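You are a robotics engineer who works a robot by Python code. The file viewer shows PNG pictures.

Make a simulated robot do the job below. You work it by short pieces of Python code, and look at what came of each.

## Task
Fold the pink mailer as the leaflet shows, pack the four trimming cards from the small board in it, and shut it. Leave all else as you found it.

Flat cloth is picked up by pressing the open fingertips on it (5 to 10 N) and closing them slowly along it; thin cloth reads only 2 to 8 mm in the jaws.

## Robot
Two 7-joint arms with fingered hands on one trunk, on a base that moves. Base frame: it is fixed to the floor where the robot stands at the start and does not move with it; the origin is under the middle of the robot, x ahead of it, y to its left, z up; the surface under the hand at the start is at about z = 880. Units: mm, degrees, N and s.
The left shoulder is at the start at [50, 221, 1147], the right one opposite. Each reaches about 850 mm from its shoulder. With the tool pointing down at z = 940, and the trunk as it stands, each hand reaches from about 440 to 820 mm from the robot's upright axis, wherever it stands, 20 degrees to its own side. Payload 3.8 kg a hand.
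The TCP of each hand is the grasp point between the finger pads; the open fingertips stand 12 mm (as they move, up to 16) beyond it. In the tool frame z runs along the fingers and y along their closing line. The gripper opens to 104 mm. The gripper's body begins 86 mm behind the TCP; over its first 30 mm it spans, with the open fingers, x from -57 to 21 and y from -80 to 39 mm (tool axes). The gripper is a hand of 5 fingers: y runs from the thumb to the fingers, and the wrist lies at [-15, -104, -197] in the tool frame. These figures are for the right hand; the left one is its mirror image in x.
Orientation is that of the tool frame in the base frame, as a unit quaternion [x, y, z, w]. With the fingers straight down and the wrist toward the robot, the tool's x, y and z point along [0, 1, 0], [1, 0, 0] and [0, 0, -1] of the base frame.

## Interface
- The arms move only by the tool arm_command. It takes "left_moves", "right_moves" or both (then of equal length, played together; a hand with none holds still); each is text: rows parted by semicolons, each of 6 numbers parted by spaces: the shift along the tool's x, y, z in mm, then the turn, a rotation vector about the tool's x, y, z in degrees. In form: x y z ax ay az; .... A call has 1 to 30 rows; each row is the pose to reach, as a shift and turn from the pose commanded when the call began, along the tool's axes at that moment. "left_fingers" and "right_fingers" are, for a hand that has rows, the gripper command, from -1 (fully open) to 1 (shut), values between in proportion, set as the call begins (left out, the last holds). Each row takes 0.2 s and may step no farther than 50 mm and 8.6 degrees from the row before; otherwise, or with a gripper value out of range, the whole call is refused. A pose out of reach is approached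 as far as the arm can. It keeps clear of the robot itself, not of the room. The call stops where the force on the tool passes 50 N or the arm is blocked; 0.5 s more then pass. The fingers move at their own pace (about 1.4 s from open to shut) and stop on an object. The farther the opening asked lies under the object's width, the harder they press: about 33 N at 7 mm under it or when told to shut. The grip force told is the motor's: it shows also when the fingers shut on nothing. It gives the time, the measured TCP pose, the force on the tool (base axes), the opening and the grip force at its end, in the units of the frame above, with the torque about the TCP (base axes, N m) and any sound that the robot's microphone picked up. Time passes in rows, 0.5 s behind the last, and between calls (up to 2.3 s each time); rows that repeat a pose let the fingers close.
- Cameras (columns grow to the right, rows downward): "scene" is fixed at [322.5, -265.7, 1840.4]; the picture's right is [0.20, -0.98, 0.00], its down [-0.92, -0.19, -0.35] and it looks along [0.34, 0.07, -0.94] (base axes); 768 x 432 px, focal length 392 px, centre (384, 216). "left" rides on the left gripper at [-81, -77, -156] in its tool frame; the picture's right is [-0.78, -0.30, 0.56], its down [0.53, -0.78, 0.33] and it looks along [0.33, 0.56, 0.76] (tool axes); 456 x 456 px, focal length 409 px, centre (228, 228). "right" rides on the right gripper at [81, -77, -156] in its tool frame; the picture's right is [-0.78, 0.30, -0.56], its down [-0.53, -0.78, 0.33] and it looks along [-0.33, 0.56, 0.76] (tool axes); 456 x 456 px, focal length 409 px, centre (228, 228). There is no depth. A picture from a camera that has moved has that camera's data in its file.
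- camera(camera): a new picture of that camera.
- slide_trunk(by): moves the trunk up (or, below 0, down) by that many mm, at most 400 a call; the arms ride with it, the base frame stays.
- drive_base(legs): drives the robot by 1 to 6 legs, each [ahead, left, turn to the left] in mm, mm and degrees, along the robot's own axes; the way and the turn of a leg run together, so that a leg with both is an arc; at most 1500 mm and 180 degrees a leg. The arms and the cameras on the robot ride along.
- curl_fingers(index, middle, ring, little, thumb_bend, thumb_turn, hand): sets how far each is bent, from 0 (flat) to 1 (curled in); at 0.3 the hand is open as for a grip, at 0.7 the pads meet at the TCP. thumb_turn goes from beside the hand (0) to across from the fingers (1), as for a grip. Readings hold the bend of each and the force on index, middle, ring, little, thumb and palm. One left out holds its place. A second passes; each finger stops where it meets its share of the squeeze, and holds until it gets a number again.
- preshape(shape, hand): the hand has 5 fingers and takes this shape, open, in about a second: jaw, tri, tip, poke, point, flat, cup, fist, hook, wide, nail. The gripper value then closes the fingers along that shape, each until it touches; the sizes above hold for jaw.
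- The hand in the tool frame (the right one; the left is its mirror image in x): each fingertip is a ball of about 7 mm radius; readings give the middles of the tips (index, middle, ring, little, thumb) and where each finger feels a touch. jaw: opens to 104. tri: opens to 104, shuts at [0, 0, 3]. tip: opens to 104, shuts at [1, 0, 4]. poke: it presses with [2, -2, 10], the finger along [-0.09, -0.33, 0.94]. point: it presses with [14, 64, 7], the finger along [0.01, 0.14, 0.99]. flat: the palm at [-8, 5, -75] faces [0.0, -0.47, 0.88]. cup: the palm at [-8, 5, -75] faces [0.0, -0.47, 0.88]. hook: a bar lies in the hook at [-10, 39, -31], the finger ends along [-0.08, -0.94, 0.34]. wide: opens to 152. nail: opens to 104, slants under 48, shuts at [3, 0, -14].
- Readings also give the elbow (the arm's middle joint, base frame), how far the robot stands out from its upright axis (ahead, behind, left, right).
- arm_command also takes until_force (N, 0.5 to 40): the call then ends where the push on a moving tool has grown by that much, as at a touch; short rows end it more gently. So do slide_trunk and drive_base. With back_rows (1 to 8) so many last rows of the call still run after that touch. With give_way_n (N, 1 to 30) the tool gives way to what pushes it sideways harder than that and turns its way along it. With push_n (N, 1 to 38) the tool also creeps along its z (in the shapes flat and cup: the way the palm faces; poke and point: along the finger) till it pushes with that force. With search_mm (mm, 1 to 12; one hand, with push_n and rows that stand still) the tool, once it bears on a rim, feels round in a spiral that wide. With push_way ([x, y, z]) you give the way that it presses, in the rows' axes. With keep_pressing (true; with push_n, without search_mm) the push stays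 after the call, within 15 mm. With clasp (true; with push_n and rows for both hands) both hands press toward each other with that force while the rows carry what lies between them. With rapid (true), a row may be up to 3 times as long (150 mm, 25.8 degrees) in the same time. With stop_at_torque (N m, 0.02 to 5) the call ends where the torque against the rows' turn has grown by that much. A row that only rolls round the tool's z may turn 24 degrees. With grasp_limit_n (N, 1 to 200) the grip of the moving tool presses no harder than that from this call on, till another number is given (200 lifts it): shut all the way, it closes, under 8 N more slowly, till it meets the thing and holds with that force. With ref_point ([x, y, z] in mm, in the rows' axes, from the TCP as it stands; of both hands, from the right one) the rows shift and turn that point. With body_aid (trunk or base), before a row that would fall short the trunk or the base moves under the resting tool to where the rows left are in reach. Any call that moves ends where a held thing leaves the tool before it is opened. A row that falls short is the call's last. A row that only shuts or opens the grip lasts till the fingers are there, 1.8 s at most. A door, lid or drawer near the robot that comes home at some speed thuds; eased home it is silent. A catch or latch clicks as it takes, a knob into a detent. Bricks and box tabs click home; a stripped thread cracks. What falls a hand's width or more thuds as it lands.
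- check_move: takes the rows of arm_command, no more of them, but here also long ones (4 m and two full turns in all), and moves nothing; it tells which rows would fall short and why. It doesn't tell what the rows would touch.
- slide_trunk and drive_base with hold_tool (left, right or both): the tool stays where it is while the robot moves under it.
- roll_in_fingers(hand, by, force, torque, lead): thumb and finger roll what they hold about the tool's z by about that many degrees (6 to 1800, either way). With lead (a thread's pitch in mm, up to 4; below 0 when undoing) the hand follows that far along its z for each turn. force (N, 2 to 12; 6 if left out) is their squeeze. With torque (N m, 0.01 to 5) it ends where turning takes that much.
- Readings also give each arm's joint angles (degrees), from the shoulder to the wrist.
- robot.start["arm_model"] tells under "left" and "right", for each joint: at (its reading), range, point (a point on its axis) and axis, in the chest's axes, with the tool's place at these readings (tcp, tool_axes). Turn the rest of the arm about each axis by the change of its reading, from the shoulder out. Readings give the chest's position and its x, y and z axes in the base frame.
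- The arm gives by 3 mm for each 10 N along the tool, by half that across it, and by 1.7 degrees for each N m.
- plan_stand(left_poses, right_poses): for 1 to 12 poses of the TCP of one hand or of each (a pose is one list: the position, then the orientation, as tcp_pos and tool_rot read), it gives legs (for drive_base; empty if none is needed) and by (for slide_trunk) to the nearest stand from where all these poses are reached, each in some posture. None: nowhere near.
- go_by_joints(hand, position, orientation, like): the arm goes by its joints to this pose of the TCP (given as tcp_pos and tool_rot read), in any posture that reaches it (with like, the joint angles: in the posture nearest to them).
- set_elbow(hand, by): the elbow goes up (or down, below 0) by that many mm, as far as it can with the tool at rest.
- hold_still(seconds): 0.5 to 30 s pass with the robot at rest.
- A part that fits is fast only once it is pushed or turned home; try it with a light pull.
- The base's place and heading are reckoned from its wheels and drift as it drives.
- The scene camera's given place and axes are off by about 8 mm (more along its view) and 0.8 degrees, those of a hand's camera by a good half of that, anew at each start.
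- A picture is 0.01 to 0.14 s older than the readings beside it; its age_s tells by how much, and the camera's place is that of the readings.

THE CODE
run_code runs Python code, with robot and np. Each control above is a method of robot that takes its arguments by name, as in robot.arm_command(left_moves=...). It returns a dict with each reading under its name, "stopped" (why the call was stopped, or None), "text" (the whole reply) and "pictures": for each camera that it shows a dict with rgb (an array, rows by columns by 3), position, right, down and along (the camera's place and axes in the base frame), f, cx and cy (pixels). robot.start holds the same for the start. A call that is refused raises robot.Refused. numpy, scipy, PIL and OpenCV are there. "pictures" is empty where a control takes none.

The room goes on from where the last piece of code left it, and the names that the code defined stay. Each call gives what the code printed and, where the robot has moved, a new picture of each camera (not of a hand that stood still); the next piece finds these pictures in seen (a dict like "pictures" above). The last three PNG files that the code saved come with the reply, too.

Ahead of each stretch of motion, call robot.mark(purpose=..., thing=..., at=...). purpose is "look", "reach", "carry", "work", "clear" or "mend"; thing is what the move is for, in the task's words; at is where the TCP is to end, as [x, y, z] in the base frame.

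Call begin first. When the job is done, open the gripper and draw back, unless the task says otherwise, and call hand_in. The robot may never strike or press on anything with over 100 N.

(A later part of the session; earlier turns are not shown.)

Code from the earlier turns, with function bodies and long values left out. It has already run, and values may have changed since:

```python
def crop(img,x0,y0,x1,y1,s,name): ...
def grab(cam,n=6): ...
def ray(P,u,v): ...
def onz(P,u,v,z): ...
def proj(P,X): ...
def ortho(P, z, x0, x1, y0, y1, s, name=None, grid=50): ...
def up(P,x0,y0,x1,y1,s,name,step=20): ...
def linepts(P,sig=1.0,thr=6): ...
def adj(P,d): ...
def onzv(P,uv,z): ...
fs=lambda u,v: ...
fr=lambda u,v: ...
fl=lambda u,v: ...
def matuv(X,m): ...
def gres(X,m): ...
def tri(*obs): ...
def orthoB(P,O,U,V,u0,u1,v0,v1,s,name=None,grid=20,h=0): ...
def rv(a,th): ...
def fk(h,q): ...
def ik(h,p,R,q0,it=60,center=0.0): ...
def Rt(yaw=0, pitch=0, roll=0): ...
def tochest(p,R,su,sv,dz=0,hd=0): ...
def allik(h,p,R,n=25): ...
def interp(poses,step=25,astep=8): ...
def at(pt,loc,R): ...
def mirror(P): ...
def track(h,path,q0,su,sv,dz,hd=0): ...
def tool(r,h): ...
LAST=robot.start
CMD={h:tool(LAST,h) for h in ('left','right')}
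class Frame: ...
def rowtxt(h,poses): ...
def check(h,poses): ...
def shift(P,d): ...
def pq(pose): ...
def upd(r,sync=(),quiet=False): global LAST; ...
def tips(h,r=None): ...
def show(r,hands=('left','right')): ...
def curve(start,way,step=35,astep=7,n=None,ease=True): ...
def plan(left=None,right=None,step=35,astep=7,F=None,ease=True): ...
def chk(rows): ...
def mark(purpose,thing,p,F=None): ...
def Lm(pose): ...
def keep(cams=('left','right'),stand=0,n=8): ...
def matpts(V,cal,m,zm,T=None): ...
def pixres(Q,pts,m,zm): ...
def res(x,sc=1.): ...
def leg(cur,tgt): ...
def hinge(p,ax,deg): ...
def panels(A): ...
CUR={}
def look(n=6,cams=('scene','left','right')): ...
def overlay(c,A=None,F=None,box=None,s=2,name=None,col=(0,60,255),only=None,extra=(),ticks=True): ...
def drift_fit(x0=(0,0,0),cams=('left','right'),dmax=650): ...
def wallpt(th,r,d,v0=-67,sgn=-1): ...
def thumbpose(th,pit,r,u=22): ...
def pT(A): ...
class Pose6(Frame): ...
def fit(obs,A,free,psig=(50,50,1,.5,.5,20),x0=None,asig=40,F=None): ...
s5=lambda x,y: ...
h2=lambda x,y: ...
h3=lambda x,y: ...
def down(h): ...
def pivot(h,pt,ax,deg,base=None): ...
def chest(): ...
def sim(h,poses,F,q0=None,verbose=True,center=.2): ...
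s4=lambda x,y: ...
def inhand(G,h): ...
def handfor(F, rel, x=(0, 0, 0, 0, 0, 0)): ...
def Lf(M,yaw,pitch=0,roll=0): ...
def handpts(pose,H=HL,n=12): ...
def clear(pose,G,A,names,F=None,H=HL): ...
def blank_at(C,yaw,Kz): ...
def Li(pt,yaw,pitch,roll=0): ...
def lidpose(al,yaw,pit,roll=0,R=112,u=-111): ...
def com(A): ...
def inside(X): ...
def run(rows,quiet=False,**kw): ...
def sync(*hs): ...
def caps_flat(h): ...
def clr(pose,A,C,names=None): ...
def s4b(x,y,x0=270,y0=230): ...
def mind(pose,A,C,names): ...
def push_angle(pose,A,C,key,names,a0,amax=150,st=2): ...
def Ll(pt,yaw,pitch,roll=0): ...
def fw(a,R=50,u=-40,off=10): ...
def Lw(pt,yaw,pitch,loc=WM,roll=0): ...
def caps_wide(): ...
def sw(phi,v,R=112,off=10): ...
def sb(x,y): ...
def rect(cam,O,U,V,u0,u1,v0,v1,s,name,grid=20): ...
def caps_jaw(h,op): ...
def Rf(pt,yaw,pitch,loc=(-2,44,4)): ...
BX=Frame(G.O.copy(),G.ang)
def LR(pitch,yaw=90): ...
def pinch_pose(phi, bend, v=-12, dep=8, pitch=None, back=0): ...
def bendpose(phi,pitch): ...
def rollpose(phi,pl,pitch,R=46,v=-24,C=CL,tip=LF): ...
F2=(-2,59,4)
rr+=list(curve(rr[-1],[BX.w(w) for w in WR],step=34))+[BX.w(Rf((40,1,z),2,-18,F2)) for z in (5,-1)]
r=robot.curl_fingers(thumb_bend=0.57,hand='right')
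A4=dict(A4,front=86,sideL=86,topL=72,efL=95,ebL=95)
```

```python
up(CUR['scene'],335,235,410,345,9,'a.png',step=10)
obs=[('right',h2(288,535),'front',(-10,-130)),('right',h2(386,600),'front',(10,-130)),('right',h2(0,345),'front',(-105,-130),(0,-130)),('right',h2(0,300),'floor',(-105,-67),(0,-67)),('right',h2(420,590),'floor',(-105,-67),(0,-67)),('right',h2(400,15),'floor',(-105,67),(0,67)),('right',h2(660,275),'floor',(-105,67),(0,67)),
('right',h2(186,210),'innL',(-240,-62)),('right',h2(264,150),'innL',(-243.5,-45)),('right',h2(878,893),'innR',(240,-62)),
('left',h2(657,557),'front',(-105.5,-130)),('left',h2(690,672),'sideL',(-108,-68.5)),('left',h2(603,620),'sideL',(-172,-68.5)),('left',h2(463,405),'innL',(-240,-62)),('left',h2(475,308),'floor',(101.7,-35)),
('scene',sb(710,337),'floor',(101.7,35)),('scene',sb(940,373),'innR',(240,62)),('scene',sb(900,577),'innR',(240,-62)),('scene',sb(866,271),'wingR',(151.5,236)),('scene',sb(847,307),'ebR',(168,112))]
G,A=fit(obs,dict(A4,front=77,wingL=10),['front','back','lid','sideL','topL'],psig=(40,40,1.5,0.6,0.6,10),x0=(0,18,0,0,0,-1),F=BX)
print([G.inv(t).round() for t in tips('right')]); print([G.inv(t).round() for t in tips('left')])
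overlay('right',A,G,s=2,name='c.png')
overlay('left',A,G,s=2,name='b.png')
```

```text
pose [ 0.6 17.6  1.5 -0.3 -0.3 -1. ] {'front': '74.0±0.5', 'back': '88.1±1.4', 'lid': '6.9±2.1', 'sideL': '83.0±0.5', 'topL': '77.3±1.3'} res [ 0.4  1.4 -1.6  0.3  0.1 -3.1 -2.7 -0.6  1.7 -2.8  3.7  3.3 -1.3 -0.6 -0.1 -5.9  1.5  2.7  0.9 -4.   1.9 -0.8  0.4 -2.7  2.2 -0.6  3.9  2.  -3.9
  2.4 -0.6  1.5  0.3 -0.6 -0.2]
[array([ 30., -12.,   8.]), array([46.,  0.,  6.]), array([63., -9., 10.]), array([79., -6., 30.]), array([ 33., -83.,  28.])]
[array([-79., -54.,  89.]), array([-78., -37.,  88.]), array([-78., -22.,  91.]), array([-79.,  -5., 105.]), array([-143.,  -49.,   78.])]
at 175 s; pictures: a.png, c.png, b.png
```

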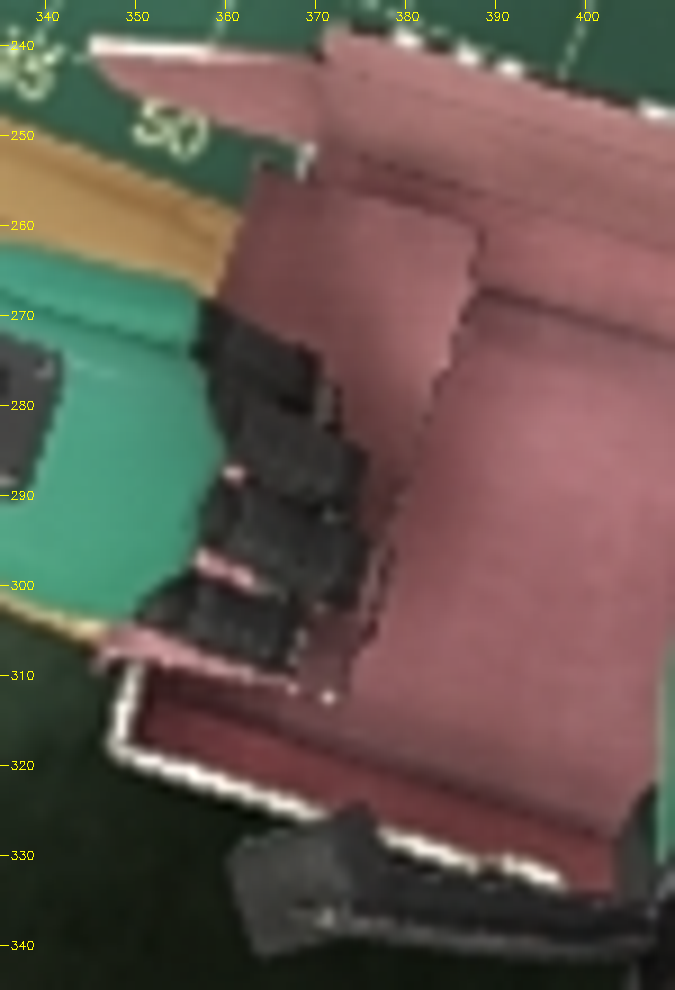

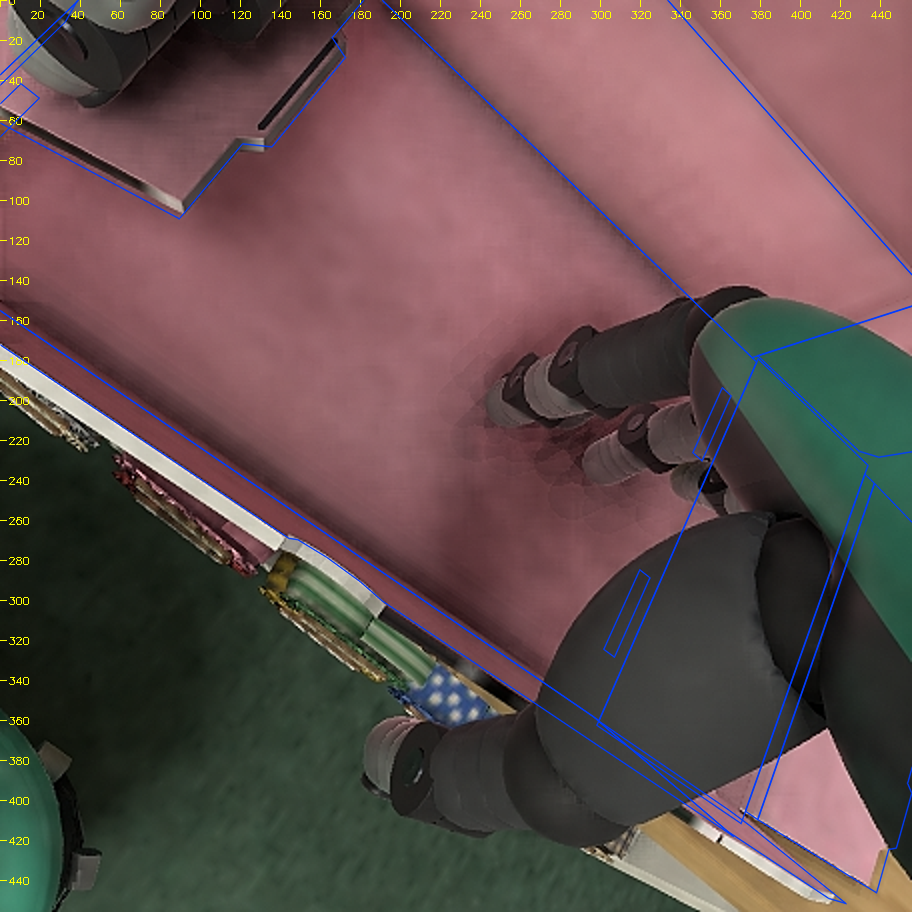

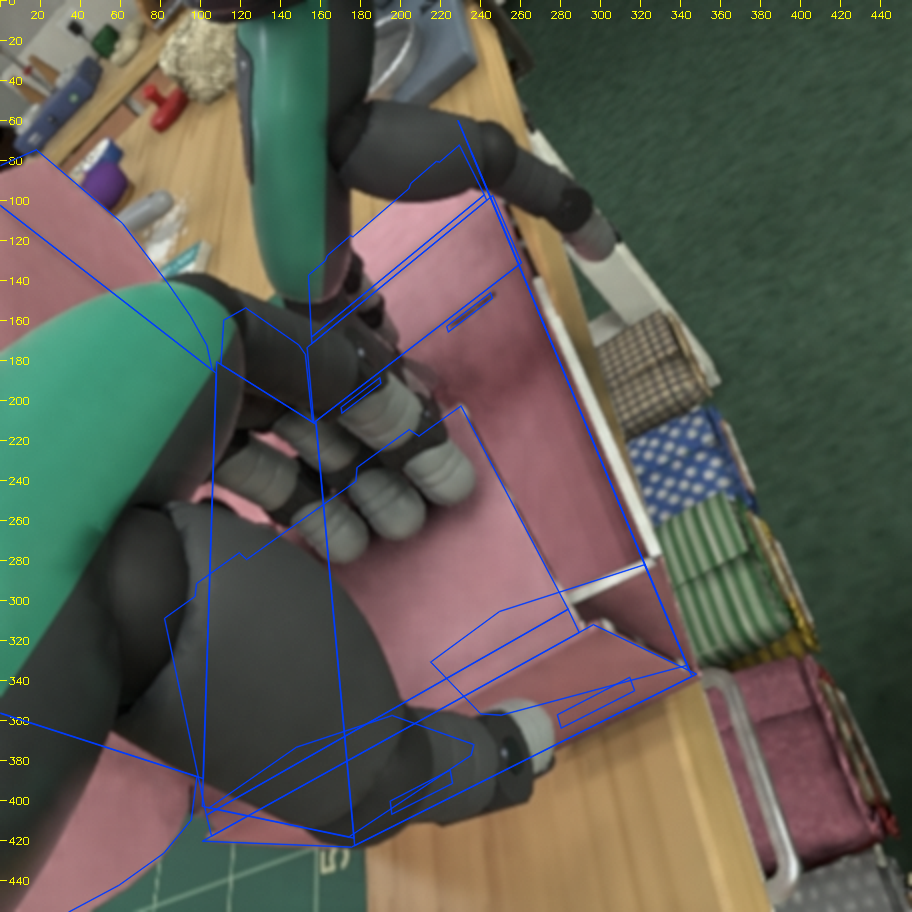

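```python
BX=Frame(G.O.copy(),G.ang); BX.O[2]=882.8
AA=dict(A,back=82,lid=14,efL=92,ebL=92)
cR=BX.invp(CMD['right']); mR=BX.invp(tool(LAST,'right')); tipm=BX.inv(tips('right')[1]); print(cR[0],mR[0],tipm)
from scipy.spatial.transform import Rotation as Rot
def about(pose,pt,rv):
    Q=Rot.from_rotvec(np.radians(rv)).as_matrix(); return (pt+Q@(pose[0]-pt),Q@pose[1])
piv=cR[0]+cR[1]@np.array(LAST['right_fingertips'][1]) 
rr=[BX.w(about(cR,piv,[-a,0,0])) for a in (2.5,5,7.5)]
print([ (BX.invp(p)[0]+BX.invp(p)[1]@np.array(LAST['right_fingertips'][4])).round() for p in rr])
cL=BX.invp(CMD['left']); mL=BX.invp(tool(LAST,'left')); offL=cL[0]-mL[0]; print(offL)
def Lt(u,z,pitch,v=-32,tip=(2,31,4)):
    R=LR(pitch); p=np.array([u,0,z])-R@np.array(tip,float); p[1]=v; return (p+offL,R)
W=[Lt(-70,85,10,-40),Lt(-66,77,7,-34),Lt(-64,68,5,-32)]
rl=list(curve(CMD['left'],[BX.w(w) for w in W],n=6))
rows={'left':[CMD['left']]*3+rl,'right':rr+[rr[-1]]*6}
if chk(rows):
    mark('work','pink mailer: left inner wall',W[-1][0],BX)
    r=run(rows)
    look(n=2)
    A4=dict(AA,front=86,back=85,sideL=88,topL=90,innL=5)
    overlay('scene',A4,BX,box=(270,210,510,390),s=4,name='a.png')
    overlay('left',A4,BX,s=2,name='b.png')
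    overlay('right',A4,BX,s=2,name='c.png')
```

```text
[ 40.61 -70.76  20.54] [ 39.57 -67.42  27.3 ] [46.43  0.42  7.41]
[array([ 33., -85.,  27.]), array([ 33., -84.,  31.]), array([ 33., -82.,  34.])]
[ 2.72 -0.16  2.58]
9 rows: every row is in reach
t 177.5 stopped: None | chest z 1253.5 | robot [44.3, -128.6, -14.6]
   left_touch [None, [8.7, 30.5, 12.5], None, None, None]
   right_touch [None, [-10.1, 73.8, 9.2], None, None, None]
  left tcp(box) [-94.7 -32.5  69.6] err [-2.2 -0.4 -2.3] 1.2 F(box) [-0.2  0.2  1.7] T [-0.01 -0.04  0.01] open 49.8 ff [0.0, 1.7, 0.0, 0.0, 0.1, 0.1]
     q [43, 45, -52, 114, 77, -65, -28] tips [[-62, -39, 68], [-62, -21, 68], [-62, -6, 70], [-61, 10, 84], [-128, -33, 65]]
  right tcp(box) [ 38.9 -63.7  36.9] err [-1.7  3.5  7.8] 2.8 F(box) [-0.3  1.4 16.4] T [ 1.13 -0.09  0.04] open 74.9 ff [0.1, 16.2, 0.1, 0.0, 0.0, 0.1]
     q [44, 38, -55, 114, 45, -94, 45] tips [[30, -11, 11], [46, 1, 8], [63, -8, 14], [78, -2, 33], [35, -96, 45]]
at 177 s; pictures: scene, right, left, a.png, b.png, c.png
```

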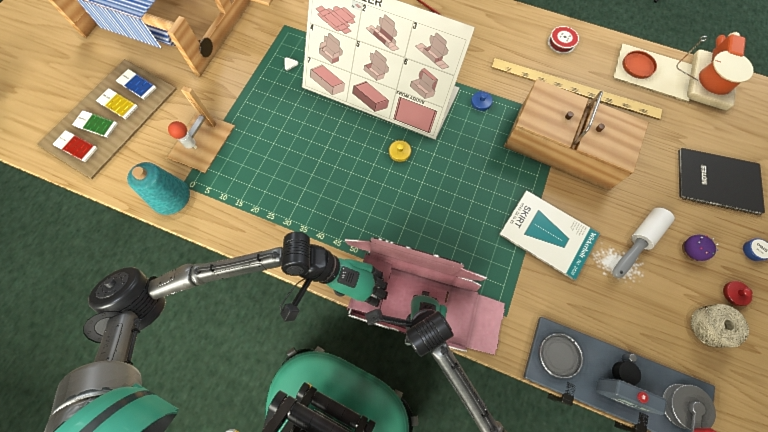

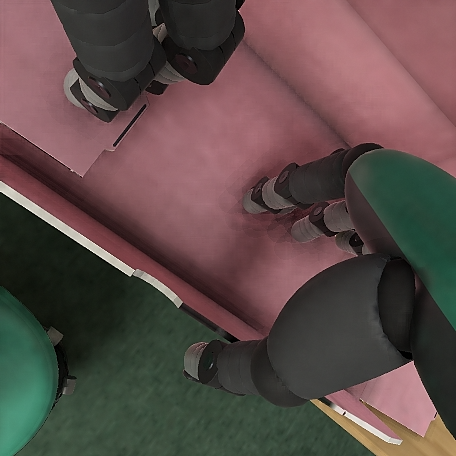

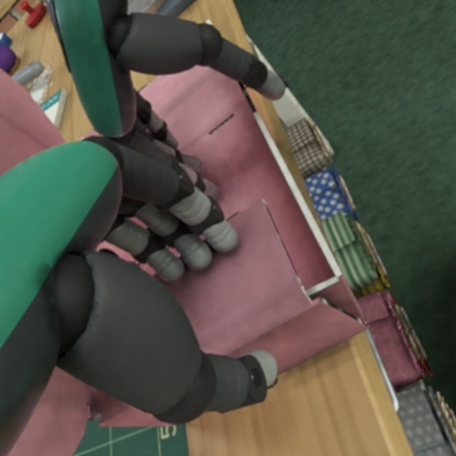

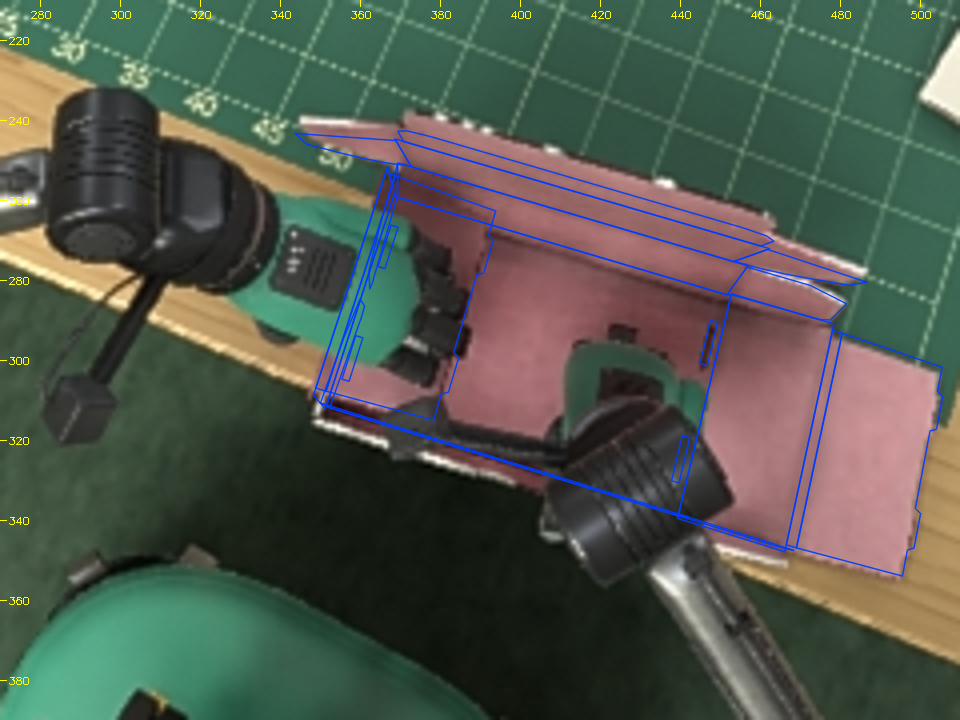

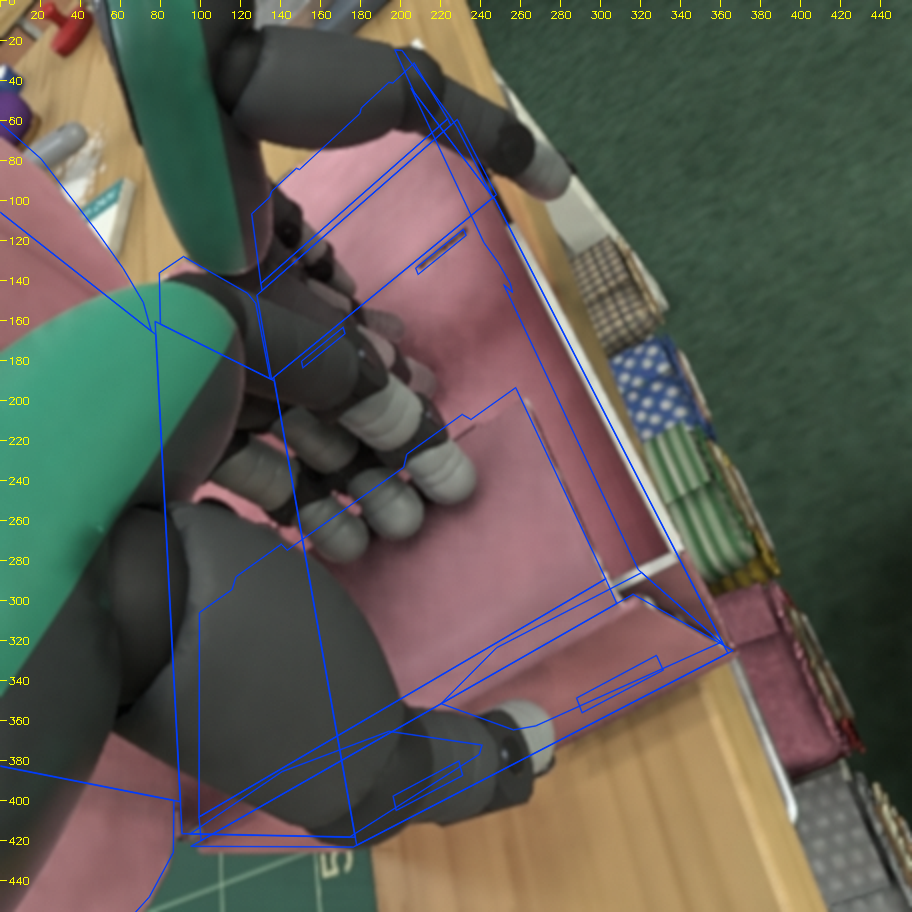

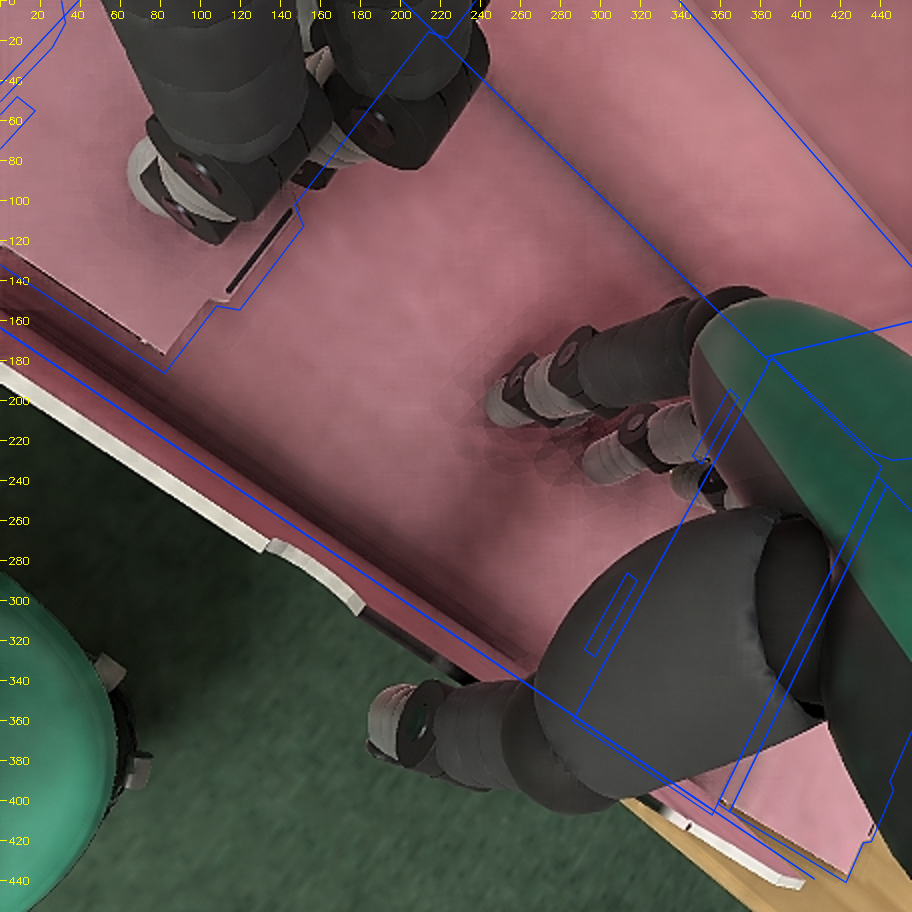

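```python
W=[Lt(-63,55,3,-28),Lt(-66,43,1,-24),Lt(-71,33,0,-22)]
rows=plan(left=W,step=8,F=BX)
if chk(rows):
    mark('work','pink mailer: left inner wall',W[-1][0],BX)
    r=run(rows)
    look(n=2)
    A4=dict(AA,front=82,back=83,sideL=85,topL=130,innL=15)
    overlay('scene',A4,BX,box=(270,210,510,390),s=4,name='a.png')
    overlay('left',A4,BX,s=2,name='b.png')
    overlay('right',A4,BX,s=2,name='c.png')
```

```text
6 rows: every row is in reach
t 179.2 stopped: None | chest z 1253.5 | robot [44.3, -128.6, -14.6]
   left_touch [[-5.8, 28.8, 8.2], [11.7, 33.1, 12.2], None, None, None]
   right_touch [None, [-10.4, 74.3, 8.6], None, None, None]
  left tcp(box) [-100.2  -22.9   41.4] err [-0.9 -0.8  1.8] 0.5 F(box) [ 3.2 -2.1  6.4] T [ 0.05 -0.25 -0.09] open 50.7 ff [2.0, 4.6, 0.1, 0.0, 0.1, 0.0]
     q [44, 42, -54, 109, 74, -66, -30] tips [[-67, -29, 37], [-67, -12, 37], [-67, 4, 40], [-66, 20, 53], [-134, -23, 39]]
  right tcp(box) [ 39.2 -63.8  36.9] err [-1.4  3.4  7.8] 2.8 F(box) [-1.   1.4 16.3] T [ 1.13 -0.07  0.07] open 70.7 ff [0.0, 15.8, 0.1, 0.1, 0.1, 0.0]
     q [44, 38, -55, 114, 45, -94, 45] tips [[30, -11, 11], [46, 0, 8], [63, -8, 14], [79, -2, 33], [36, -90, 43]]
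at 179 s; pictures: scene, right, left, a.png, b.png, c.png
```

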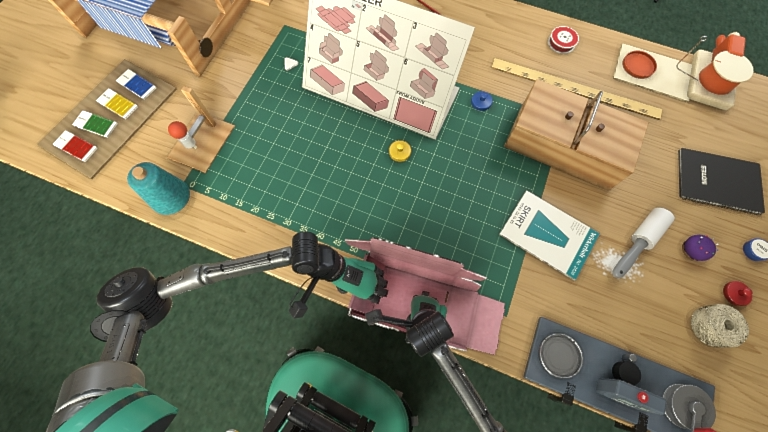

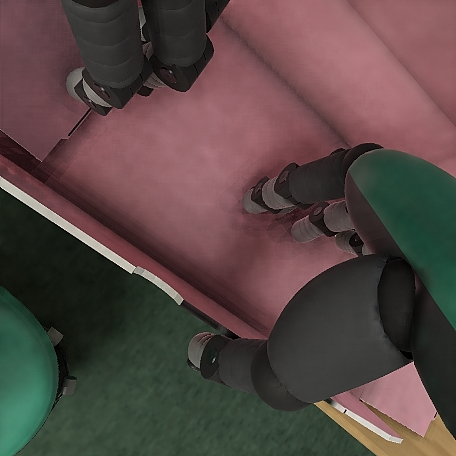

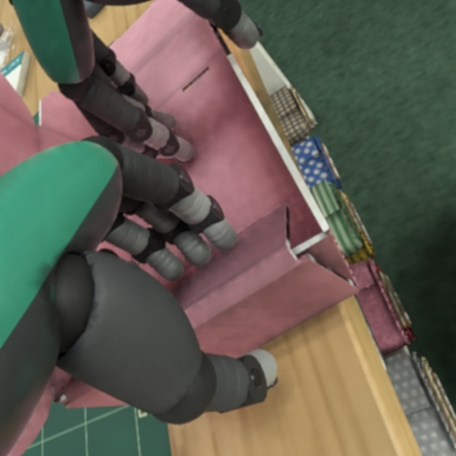

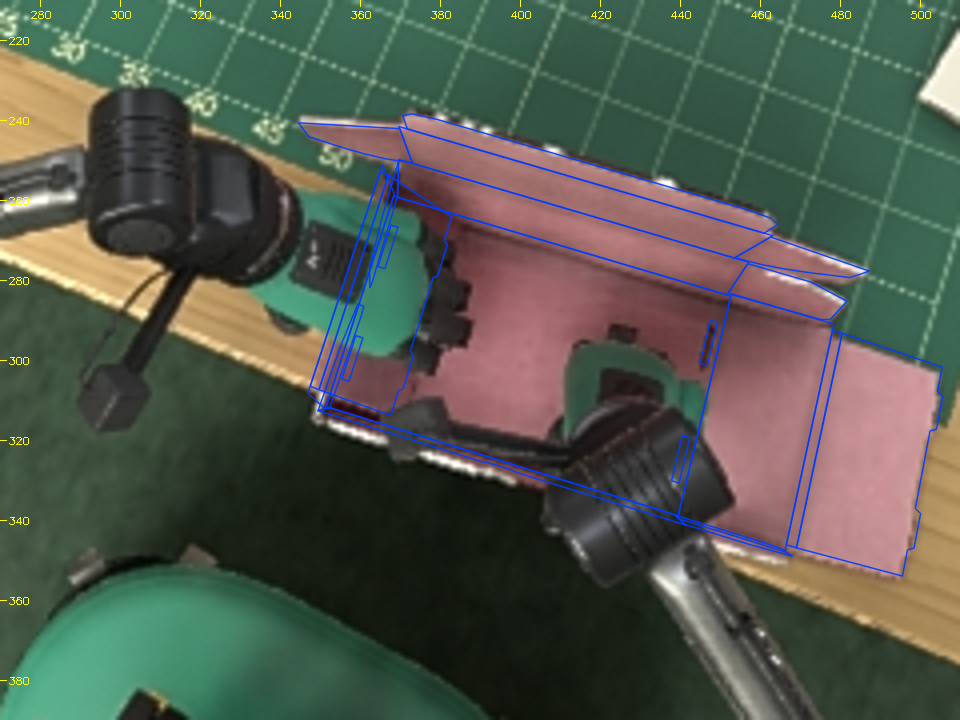

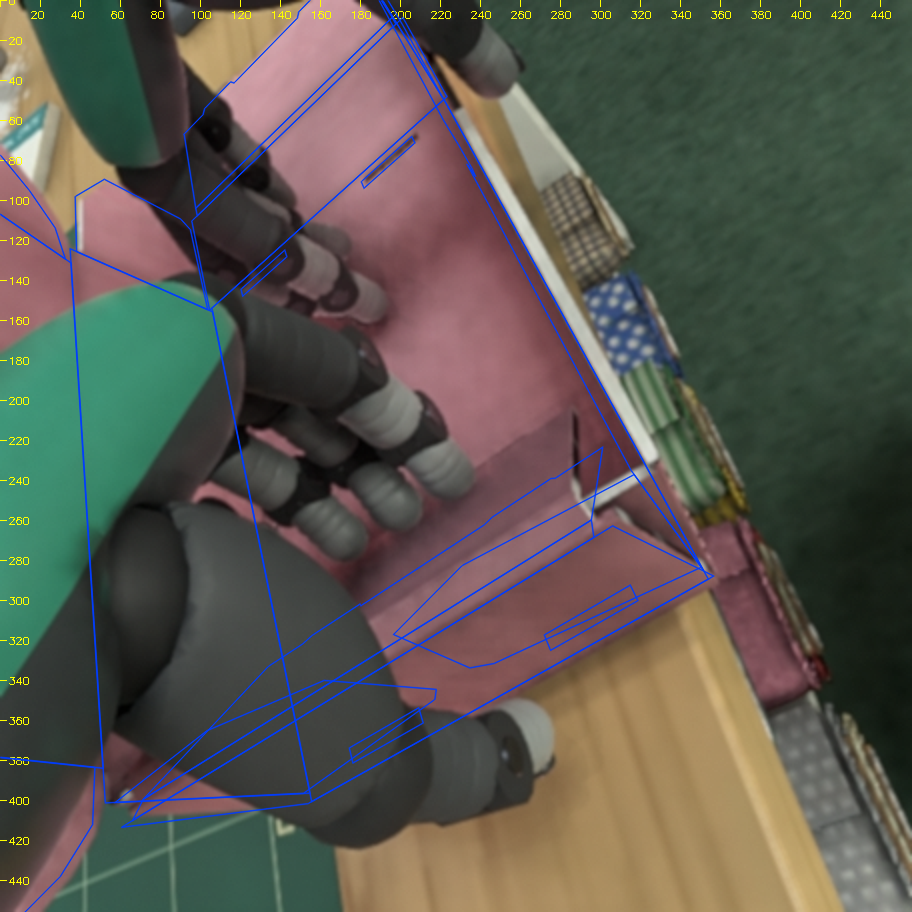

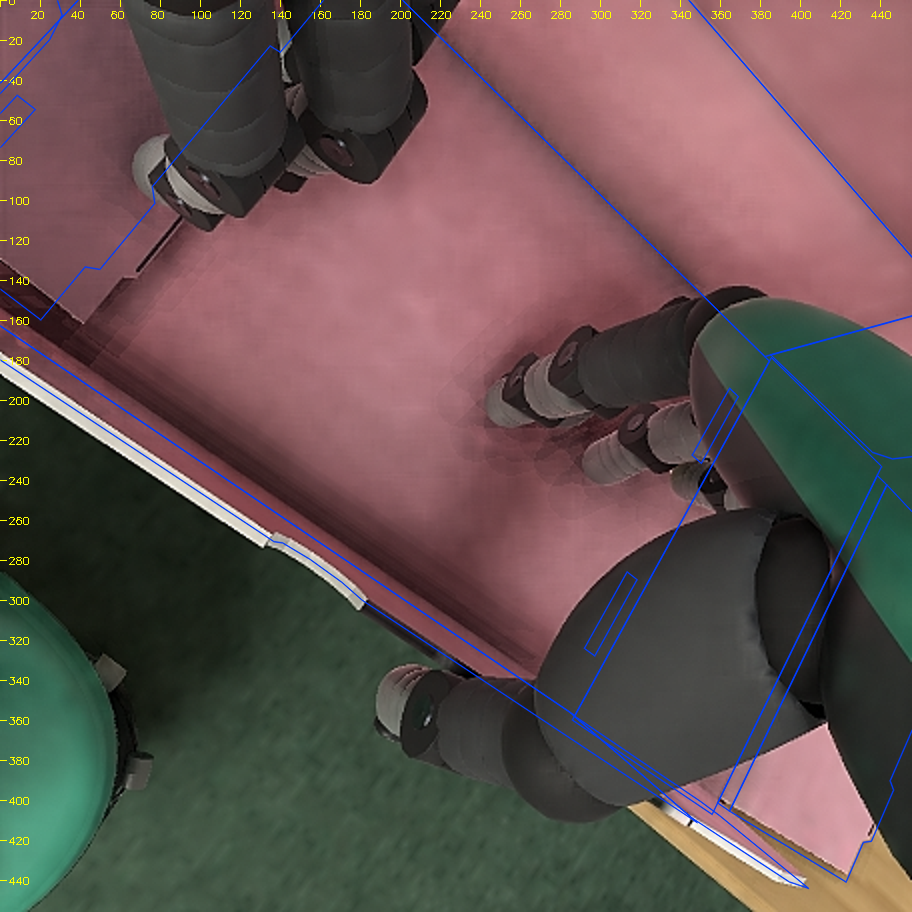

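```python
tg=(np.array([-104.5,-22,29.])+offL,LR(0))
rl=list(curve(CMD['left'],[BX.w(tg)],n=4)); rows={'left':rl+[rl[-1]]*4}
mark('work','pink mailer: left inner wall',tg[0],BX)
r=run(rows,left_fingers=1,grasp_limit_n=25)
print([l for l in r['text'].split('\n') if 'sound' in l or 'click' in l])
look(n=2)
A4=dict(AA,front=84,back=85,sideL=90,topL=90,innL=85)
overlay('scene',A4,BX,box=(270,210,510,390),s=4,name='a.png')
overlay('left',A4,BX,s=2,name='b.png')
overlay('right',A4,BX,s=2,name='c.png')
```

```text
t 181.1 stopped: None | chest z 1253.7 | robot [44.3, -128.6, -14.6]
   left_mean force [0.08, -3.12, 11.53]
   left_touch [[-5.3, 30.5, 6.8], [12.5, 32.7, 10.2], [26.8, 28.7, 4.0], None, [-0.4, -10.9, 2.7]]
   right_mean force [2.03, 0.82, 15.88]
   right_touch [None, [-11.4, 74.1, 9.2], None, None, None]
  left tcp(box) [-101.5  -22.4   35. ] err [ 0.3 -0.3  3.4] 0.3 F(box) [ 2.9  0.  10.7] T [ 0.06 -0.41 -0.06] open 40.4 ff [6.7, 3.2, 2.0, 0.0, 2.9, 0.1]
     q [43, 43, -54, 109, 74, -65, -30] tips [[-68, -29, 31], [-67, -11, 32], [-70, 5, 36], [-70, 21, 47], [-119, -23, 33]]
  right tcp(box) [ 39.1 -63.9  36.9] err [-1.5  3.3  7.8] 2.8 F(box) [-0.6  1.7 15.3] T [ 1.07 -0.11  0.04] open 70.4 ff [0.0, 15.8, 0.0, 0.0, 0.0, 0.0]
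     q [44, 38, -55, 114, 45, -94, 45] tips [[30, -11, 11], [46, 0, 8], [63, -8, 14], [79, -2, 33], [36, -90, 43]]
[]
at 181 s; pictures: scene, left, a.png, b.png, c.png
```

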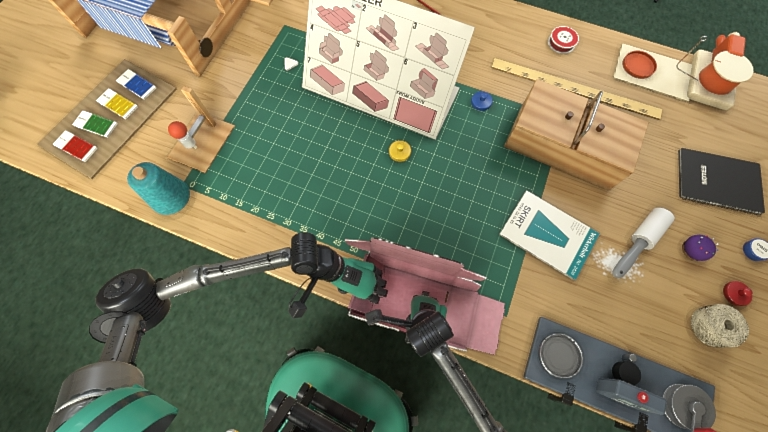

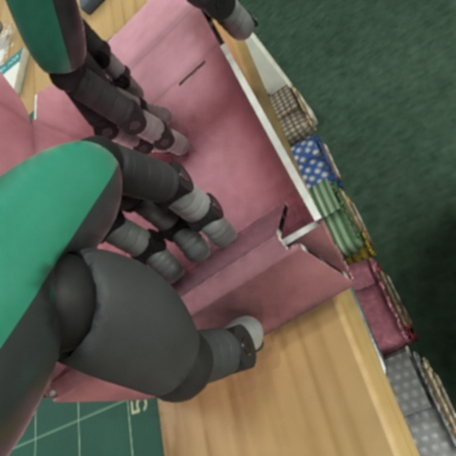

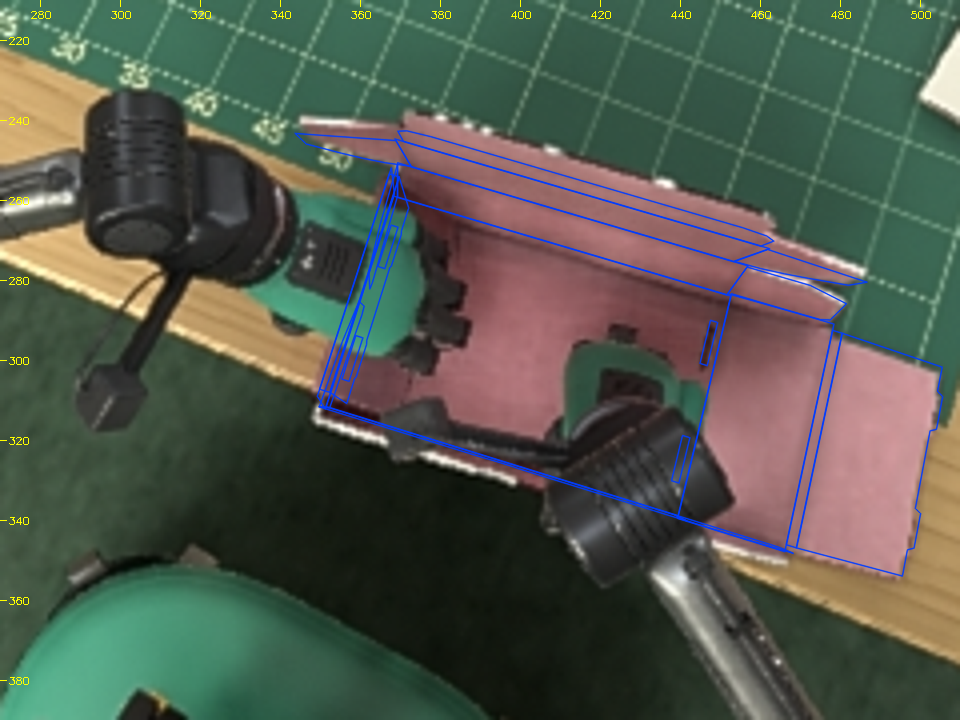

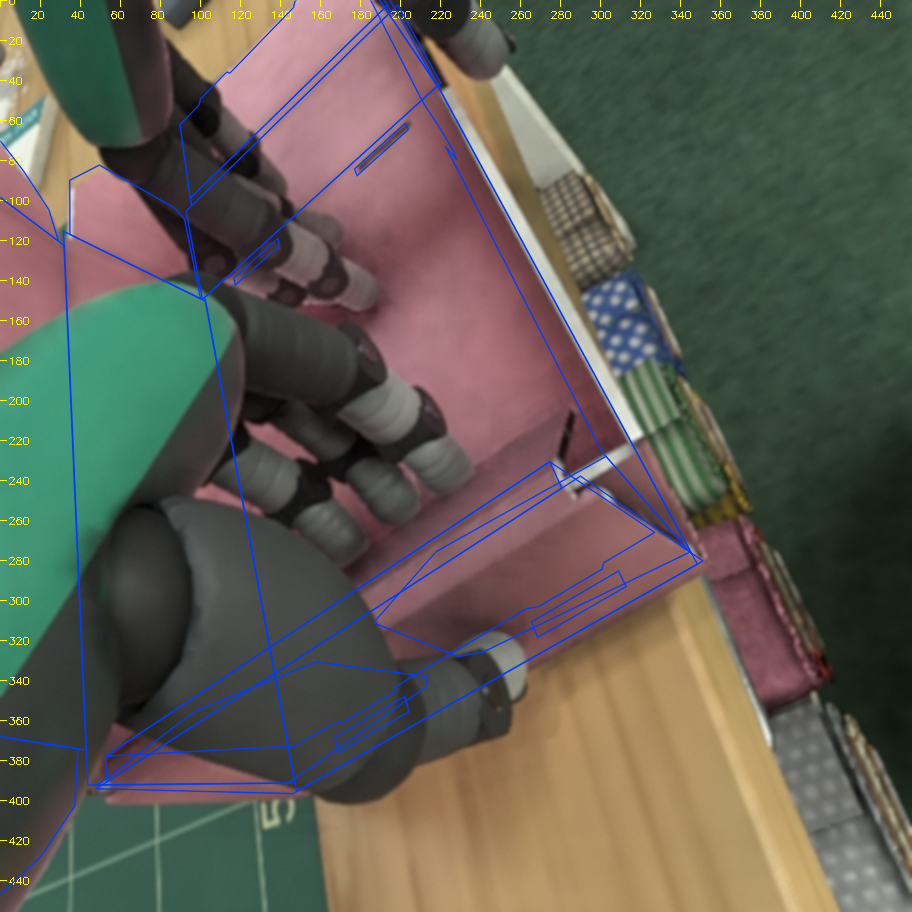

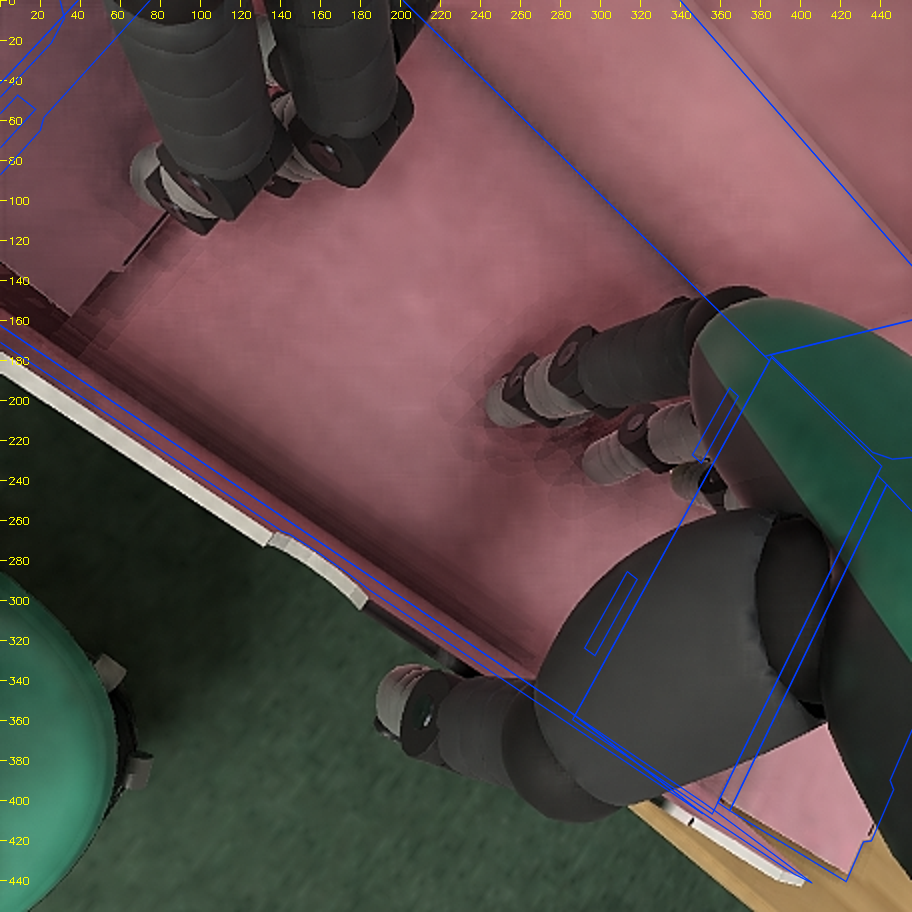

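```python
print(LAST['left_gripper_force'],LAST['left_bend'])
rows={'left':[CMD['left']]*6}
r=run(rows,left_fingers=1,grasp_limit_n=200)
print(r['left_gripper_force'],r['left_bend'],[l for l in r['text'].split('\n') if 'sound' in l or 'click' in l])
look(n=2)
overlay('left',A4,BX,s=2,name='b.png')
up(CUR['left'],230,170,370,310,6,'c.png')
```

```text
5.2 [0.49, 0.48, 0.51, 0.54, 0.62, 1.0]
t 182.4 stopped: None | chest z 1253.8 | robot [44.3, -128.6, -14.6]
   left_mean force [0.05, -3.29, 10.74]
   left_touch [[-6.2, 29.8, 7.2], [12.7, 32.5, 10.3], [28.1, 28.2, 5.6], None, [0.7, -10.9, 1.4]]
   right_mean force [1.99, 0.84, 15.98]
   right_touch [None, [-11.4, 74.1, 9.9], None, None, None]
  left tcp(box) [-101.3  -22.5   35. ] err [ 0.5 -0.4  3.4] 0.3 F(box) [ 2.5  0.6 10.2] T [ 0.02 -0.41 -0.01] open 40.3 ff [6.6, 3.1, 2.2, 0.0, 2.6, 0.0]
     q [43, 43, -54, 109, 74, -65, -30] tips [[-68, -29, 31], [-66, -11, 32], [-70, 5, 35], [-70, 21, 47], [-119, -23, 33]]
  right tcp(box) [ 39.1 -63.9  36.9] err [-1.5  3.3  7.8] 2.8 F(box) [-1.2  2.  15.5] T [ 1.12 -0.08  0.06] open 70.4 ff [0.0, 15.8, 0.0, 0.0, 0.0, 0.1]
     q [44, 38, -55, 114, 46, -94, 45] tips [[30, -11, 11], [46, 0, 8], [63, -8, 14], [79, -2, 33], [36, -90, 43]]
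4.9 [0.5, 0.49, 0.52, 0.54, 0.62, 1.0] []
at 182 s; pictures: scene, b.png, c.png
```

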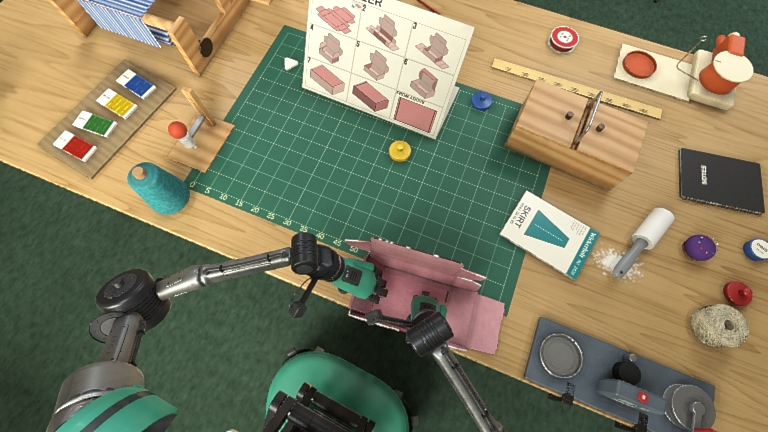

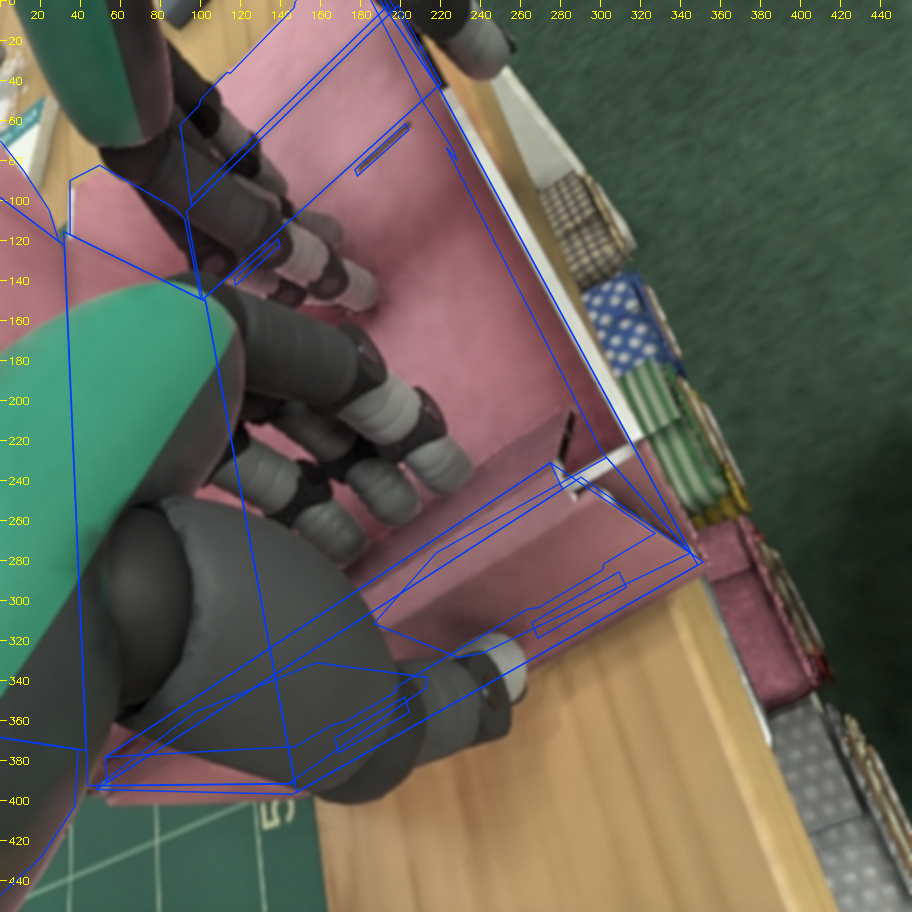

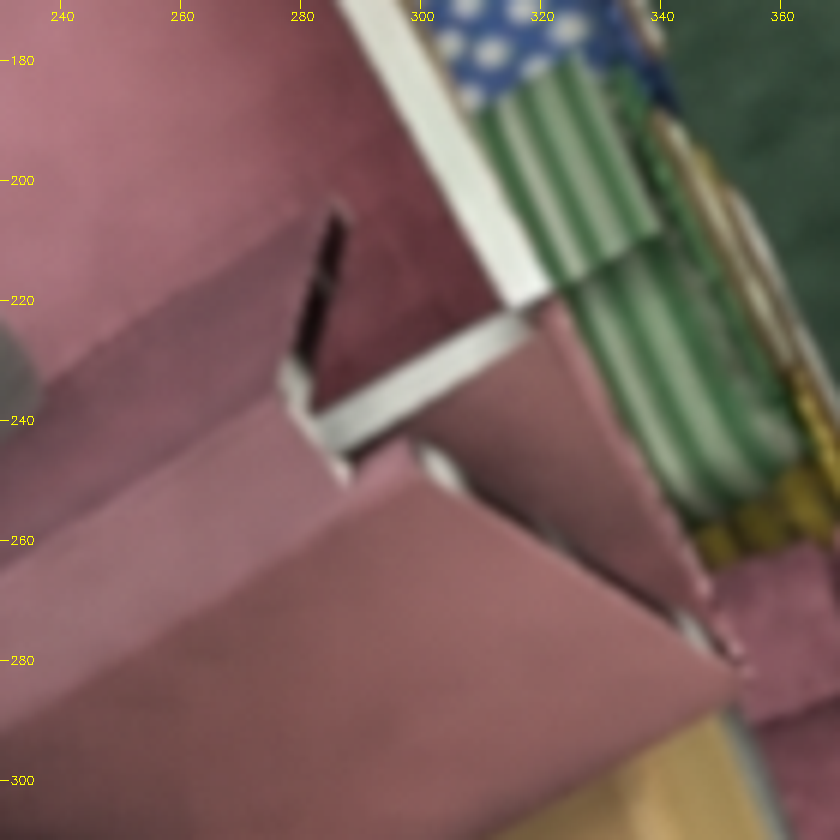

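```python
tg=(np.array([-112.5,-22,24.])+offL,LR(0))
rl=list(curve(CMD['left'],[BX.w(tg)],n=3)); rows={'left':rl+[rl[-1]]*3}
mark('work','pink mailer: left inner wall',tg[0],BX)
r=run(rows,left_fingers=1)
print(r['left_gripper_force'],r['left_bend'],[l for l in r['text'].split('\n') if 'sound' in l or 'click' in l])
look(n=2)
overlay('left',A4,BX,s=2,name='b.png')
up(CUR['left'],230,170,370,310,6,'c.png')
overlay('right',A4,BX,s=2,name='a.png')
```

```text
t 183.7 stopped: None | chest z 1254.2 | robot [44.3, -128.6, -14.6]
   left_mean force [-1.0, -10.23, 14.54]
   left_touch [[-5.8, 32.6, 7.6], [10.5, 35.4, 10.2], [26.7, 31.2, 2.6], None, [-0.1, -6.9, 0.7]]
   right_mean force [2.23, 1.39, 16.06]
   right_touch [None, [-10.9, 73.5, 8.1], None, None, None]
  left tcp(box) [-106.   -21.2   33. ] err [3.8 1.  6.4] 0.8 F(box) [10.9 -0.5 13.8] T [ 0.05 -0.57 -0.06] open 43.2 ff [8.7, 6.3, 2.2, 0.0, 0.7, 0.1]
     q [42, 44, -54, 109, 75, -64, -32] tips [[-69, -27, 30], [-68, -10, 30], [-71, 6, 33], [-75, 22, 45], [-120, -21, 32]]
  right tcp(box) [ 40.7 -62.2  36.5] err [0.1 5.  7.4] 2.9 F(box) [-1.5  3.2 16.4] T [ 1.15 -0.09  0.09] open 70.4 ff [0.0, 15.9, 0.1, 0.0, 0.1, 0.0]
     q [44, 38, -55, 114, 46, -94, 45] tips [[31, -10, 11], [47, 2, 8], [65, -7, 13], [80, 0, 33], [38, -88, 43]]
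5.1 [0.47, 0.46, 0.49, 0.54, 0.62, 1.0] []
at 184 s; pictures: scene, left, b.png, c.png, a.png
```

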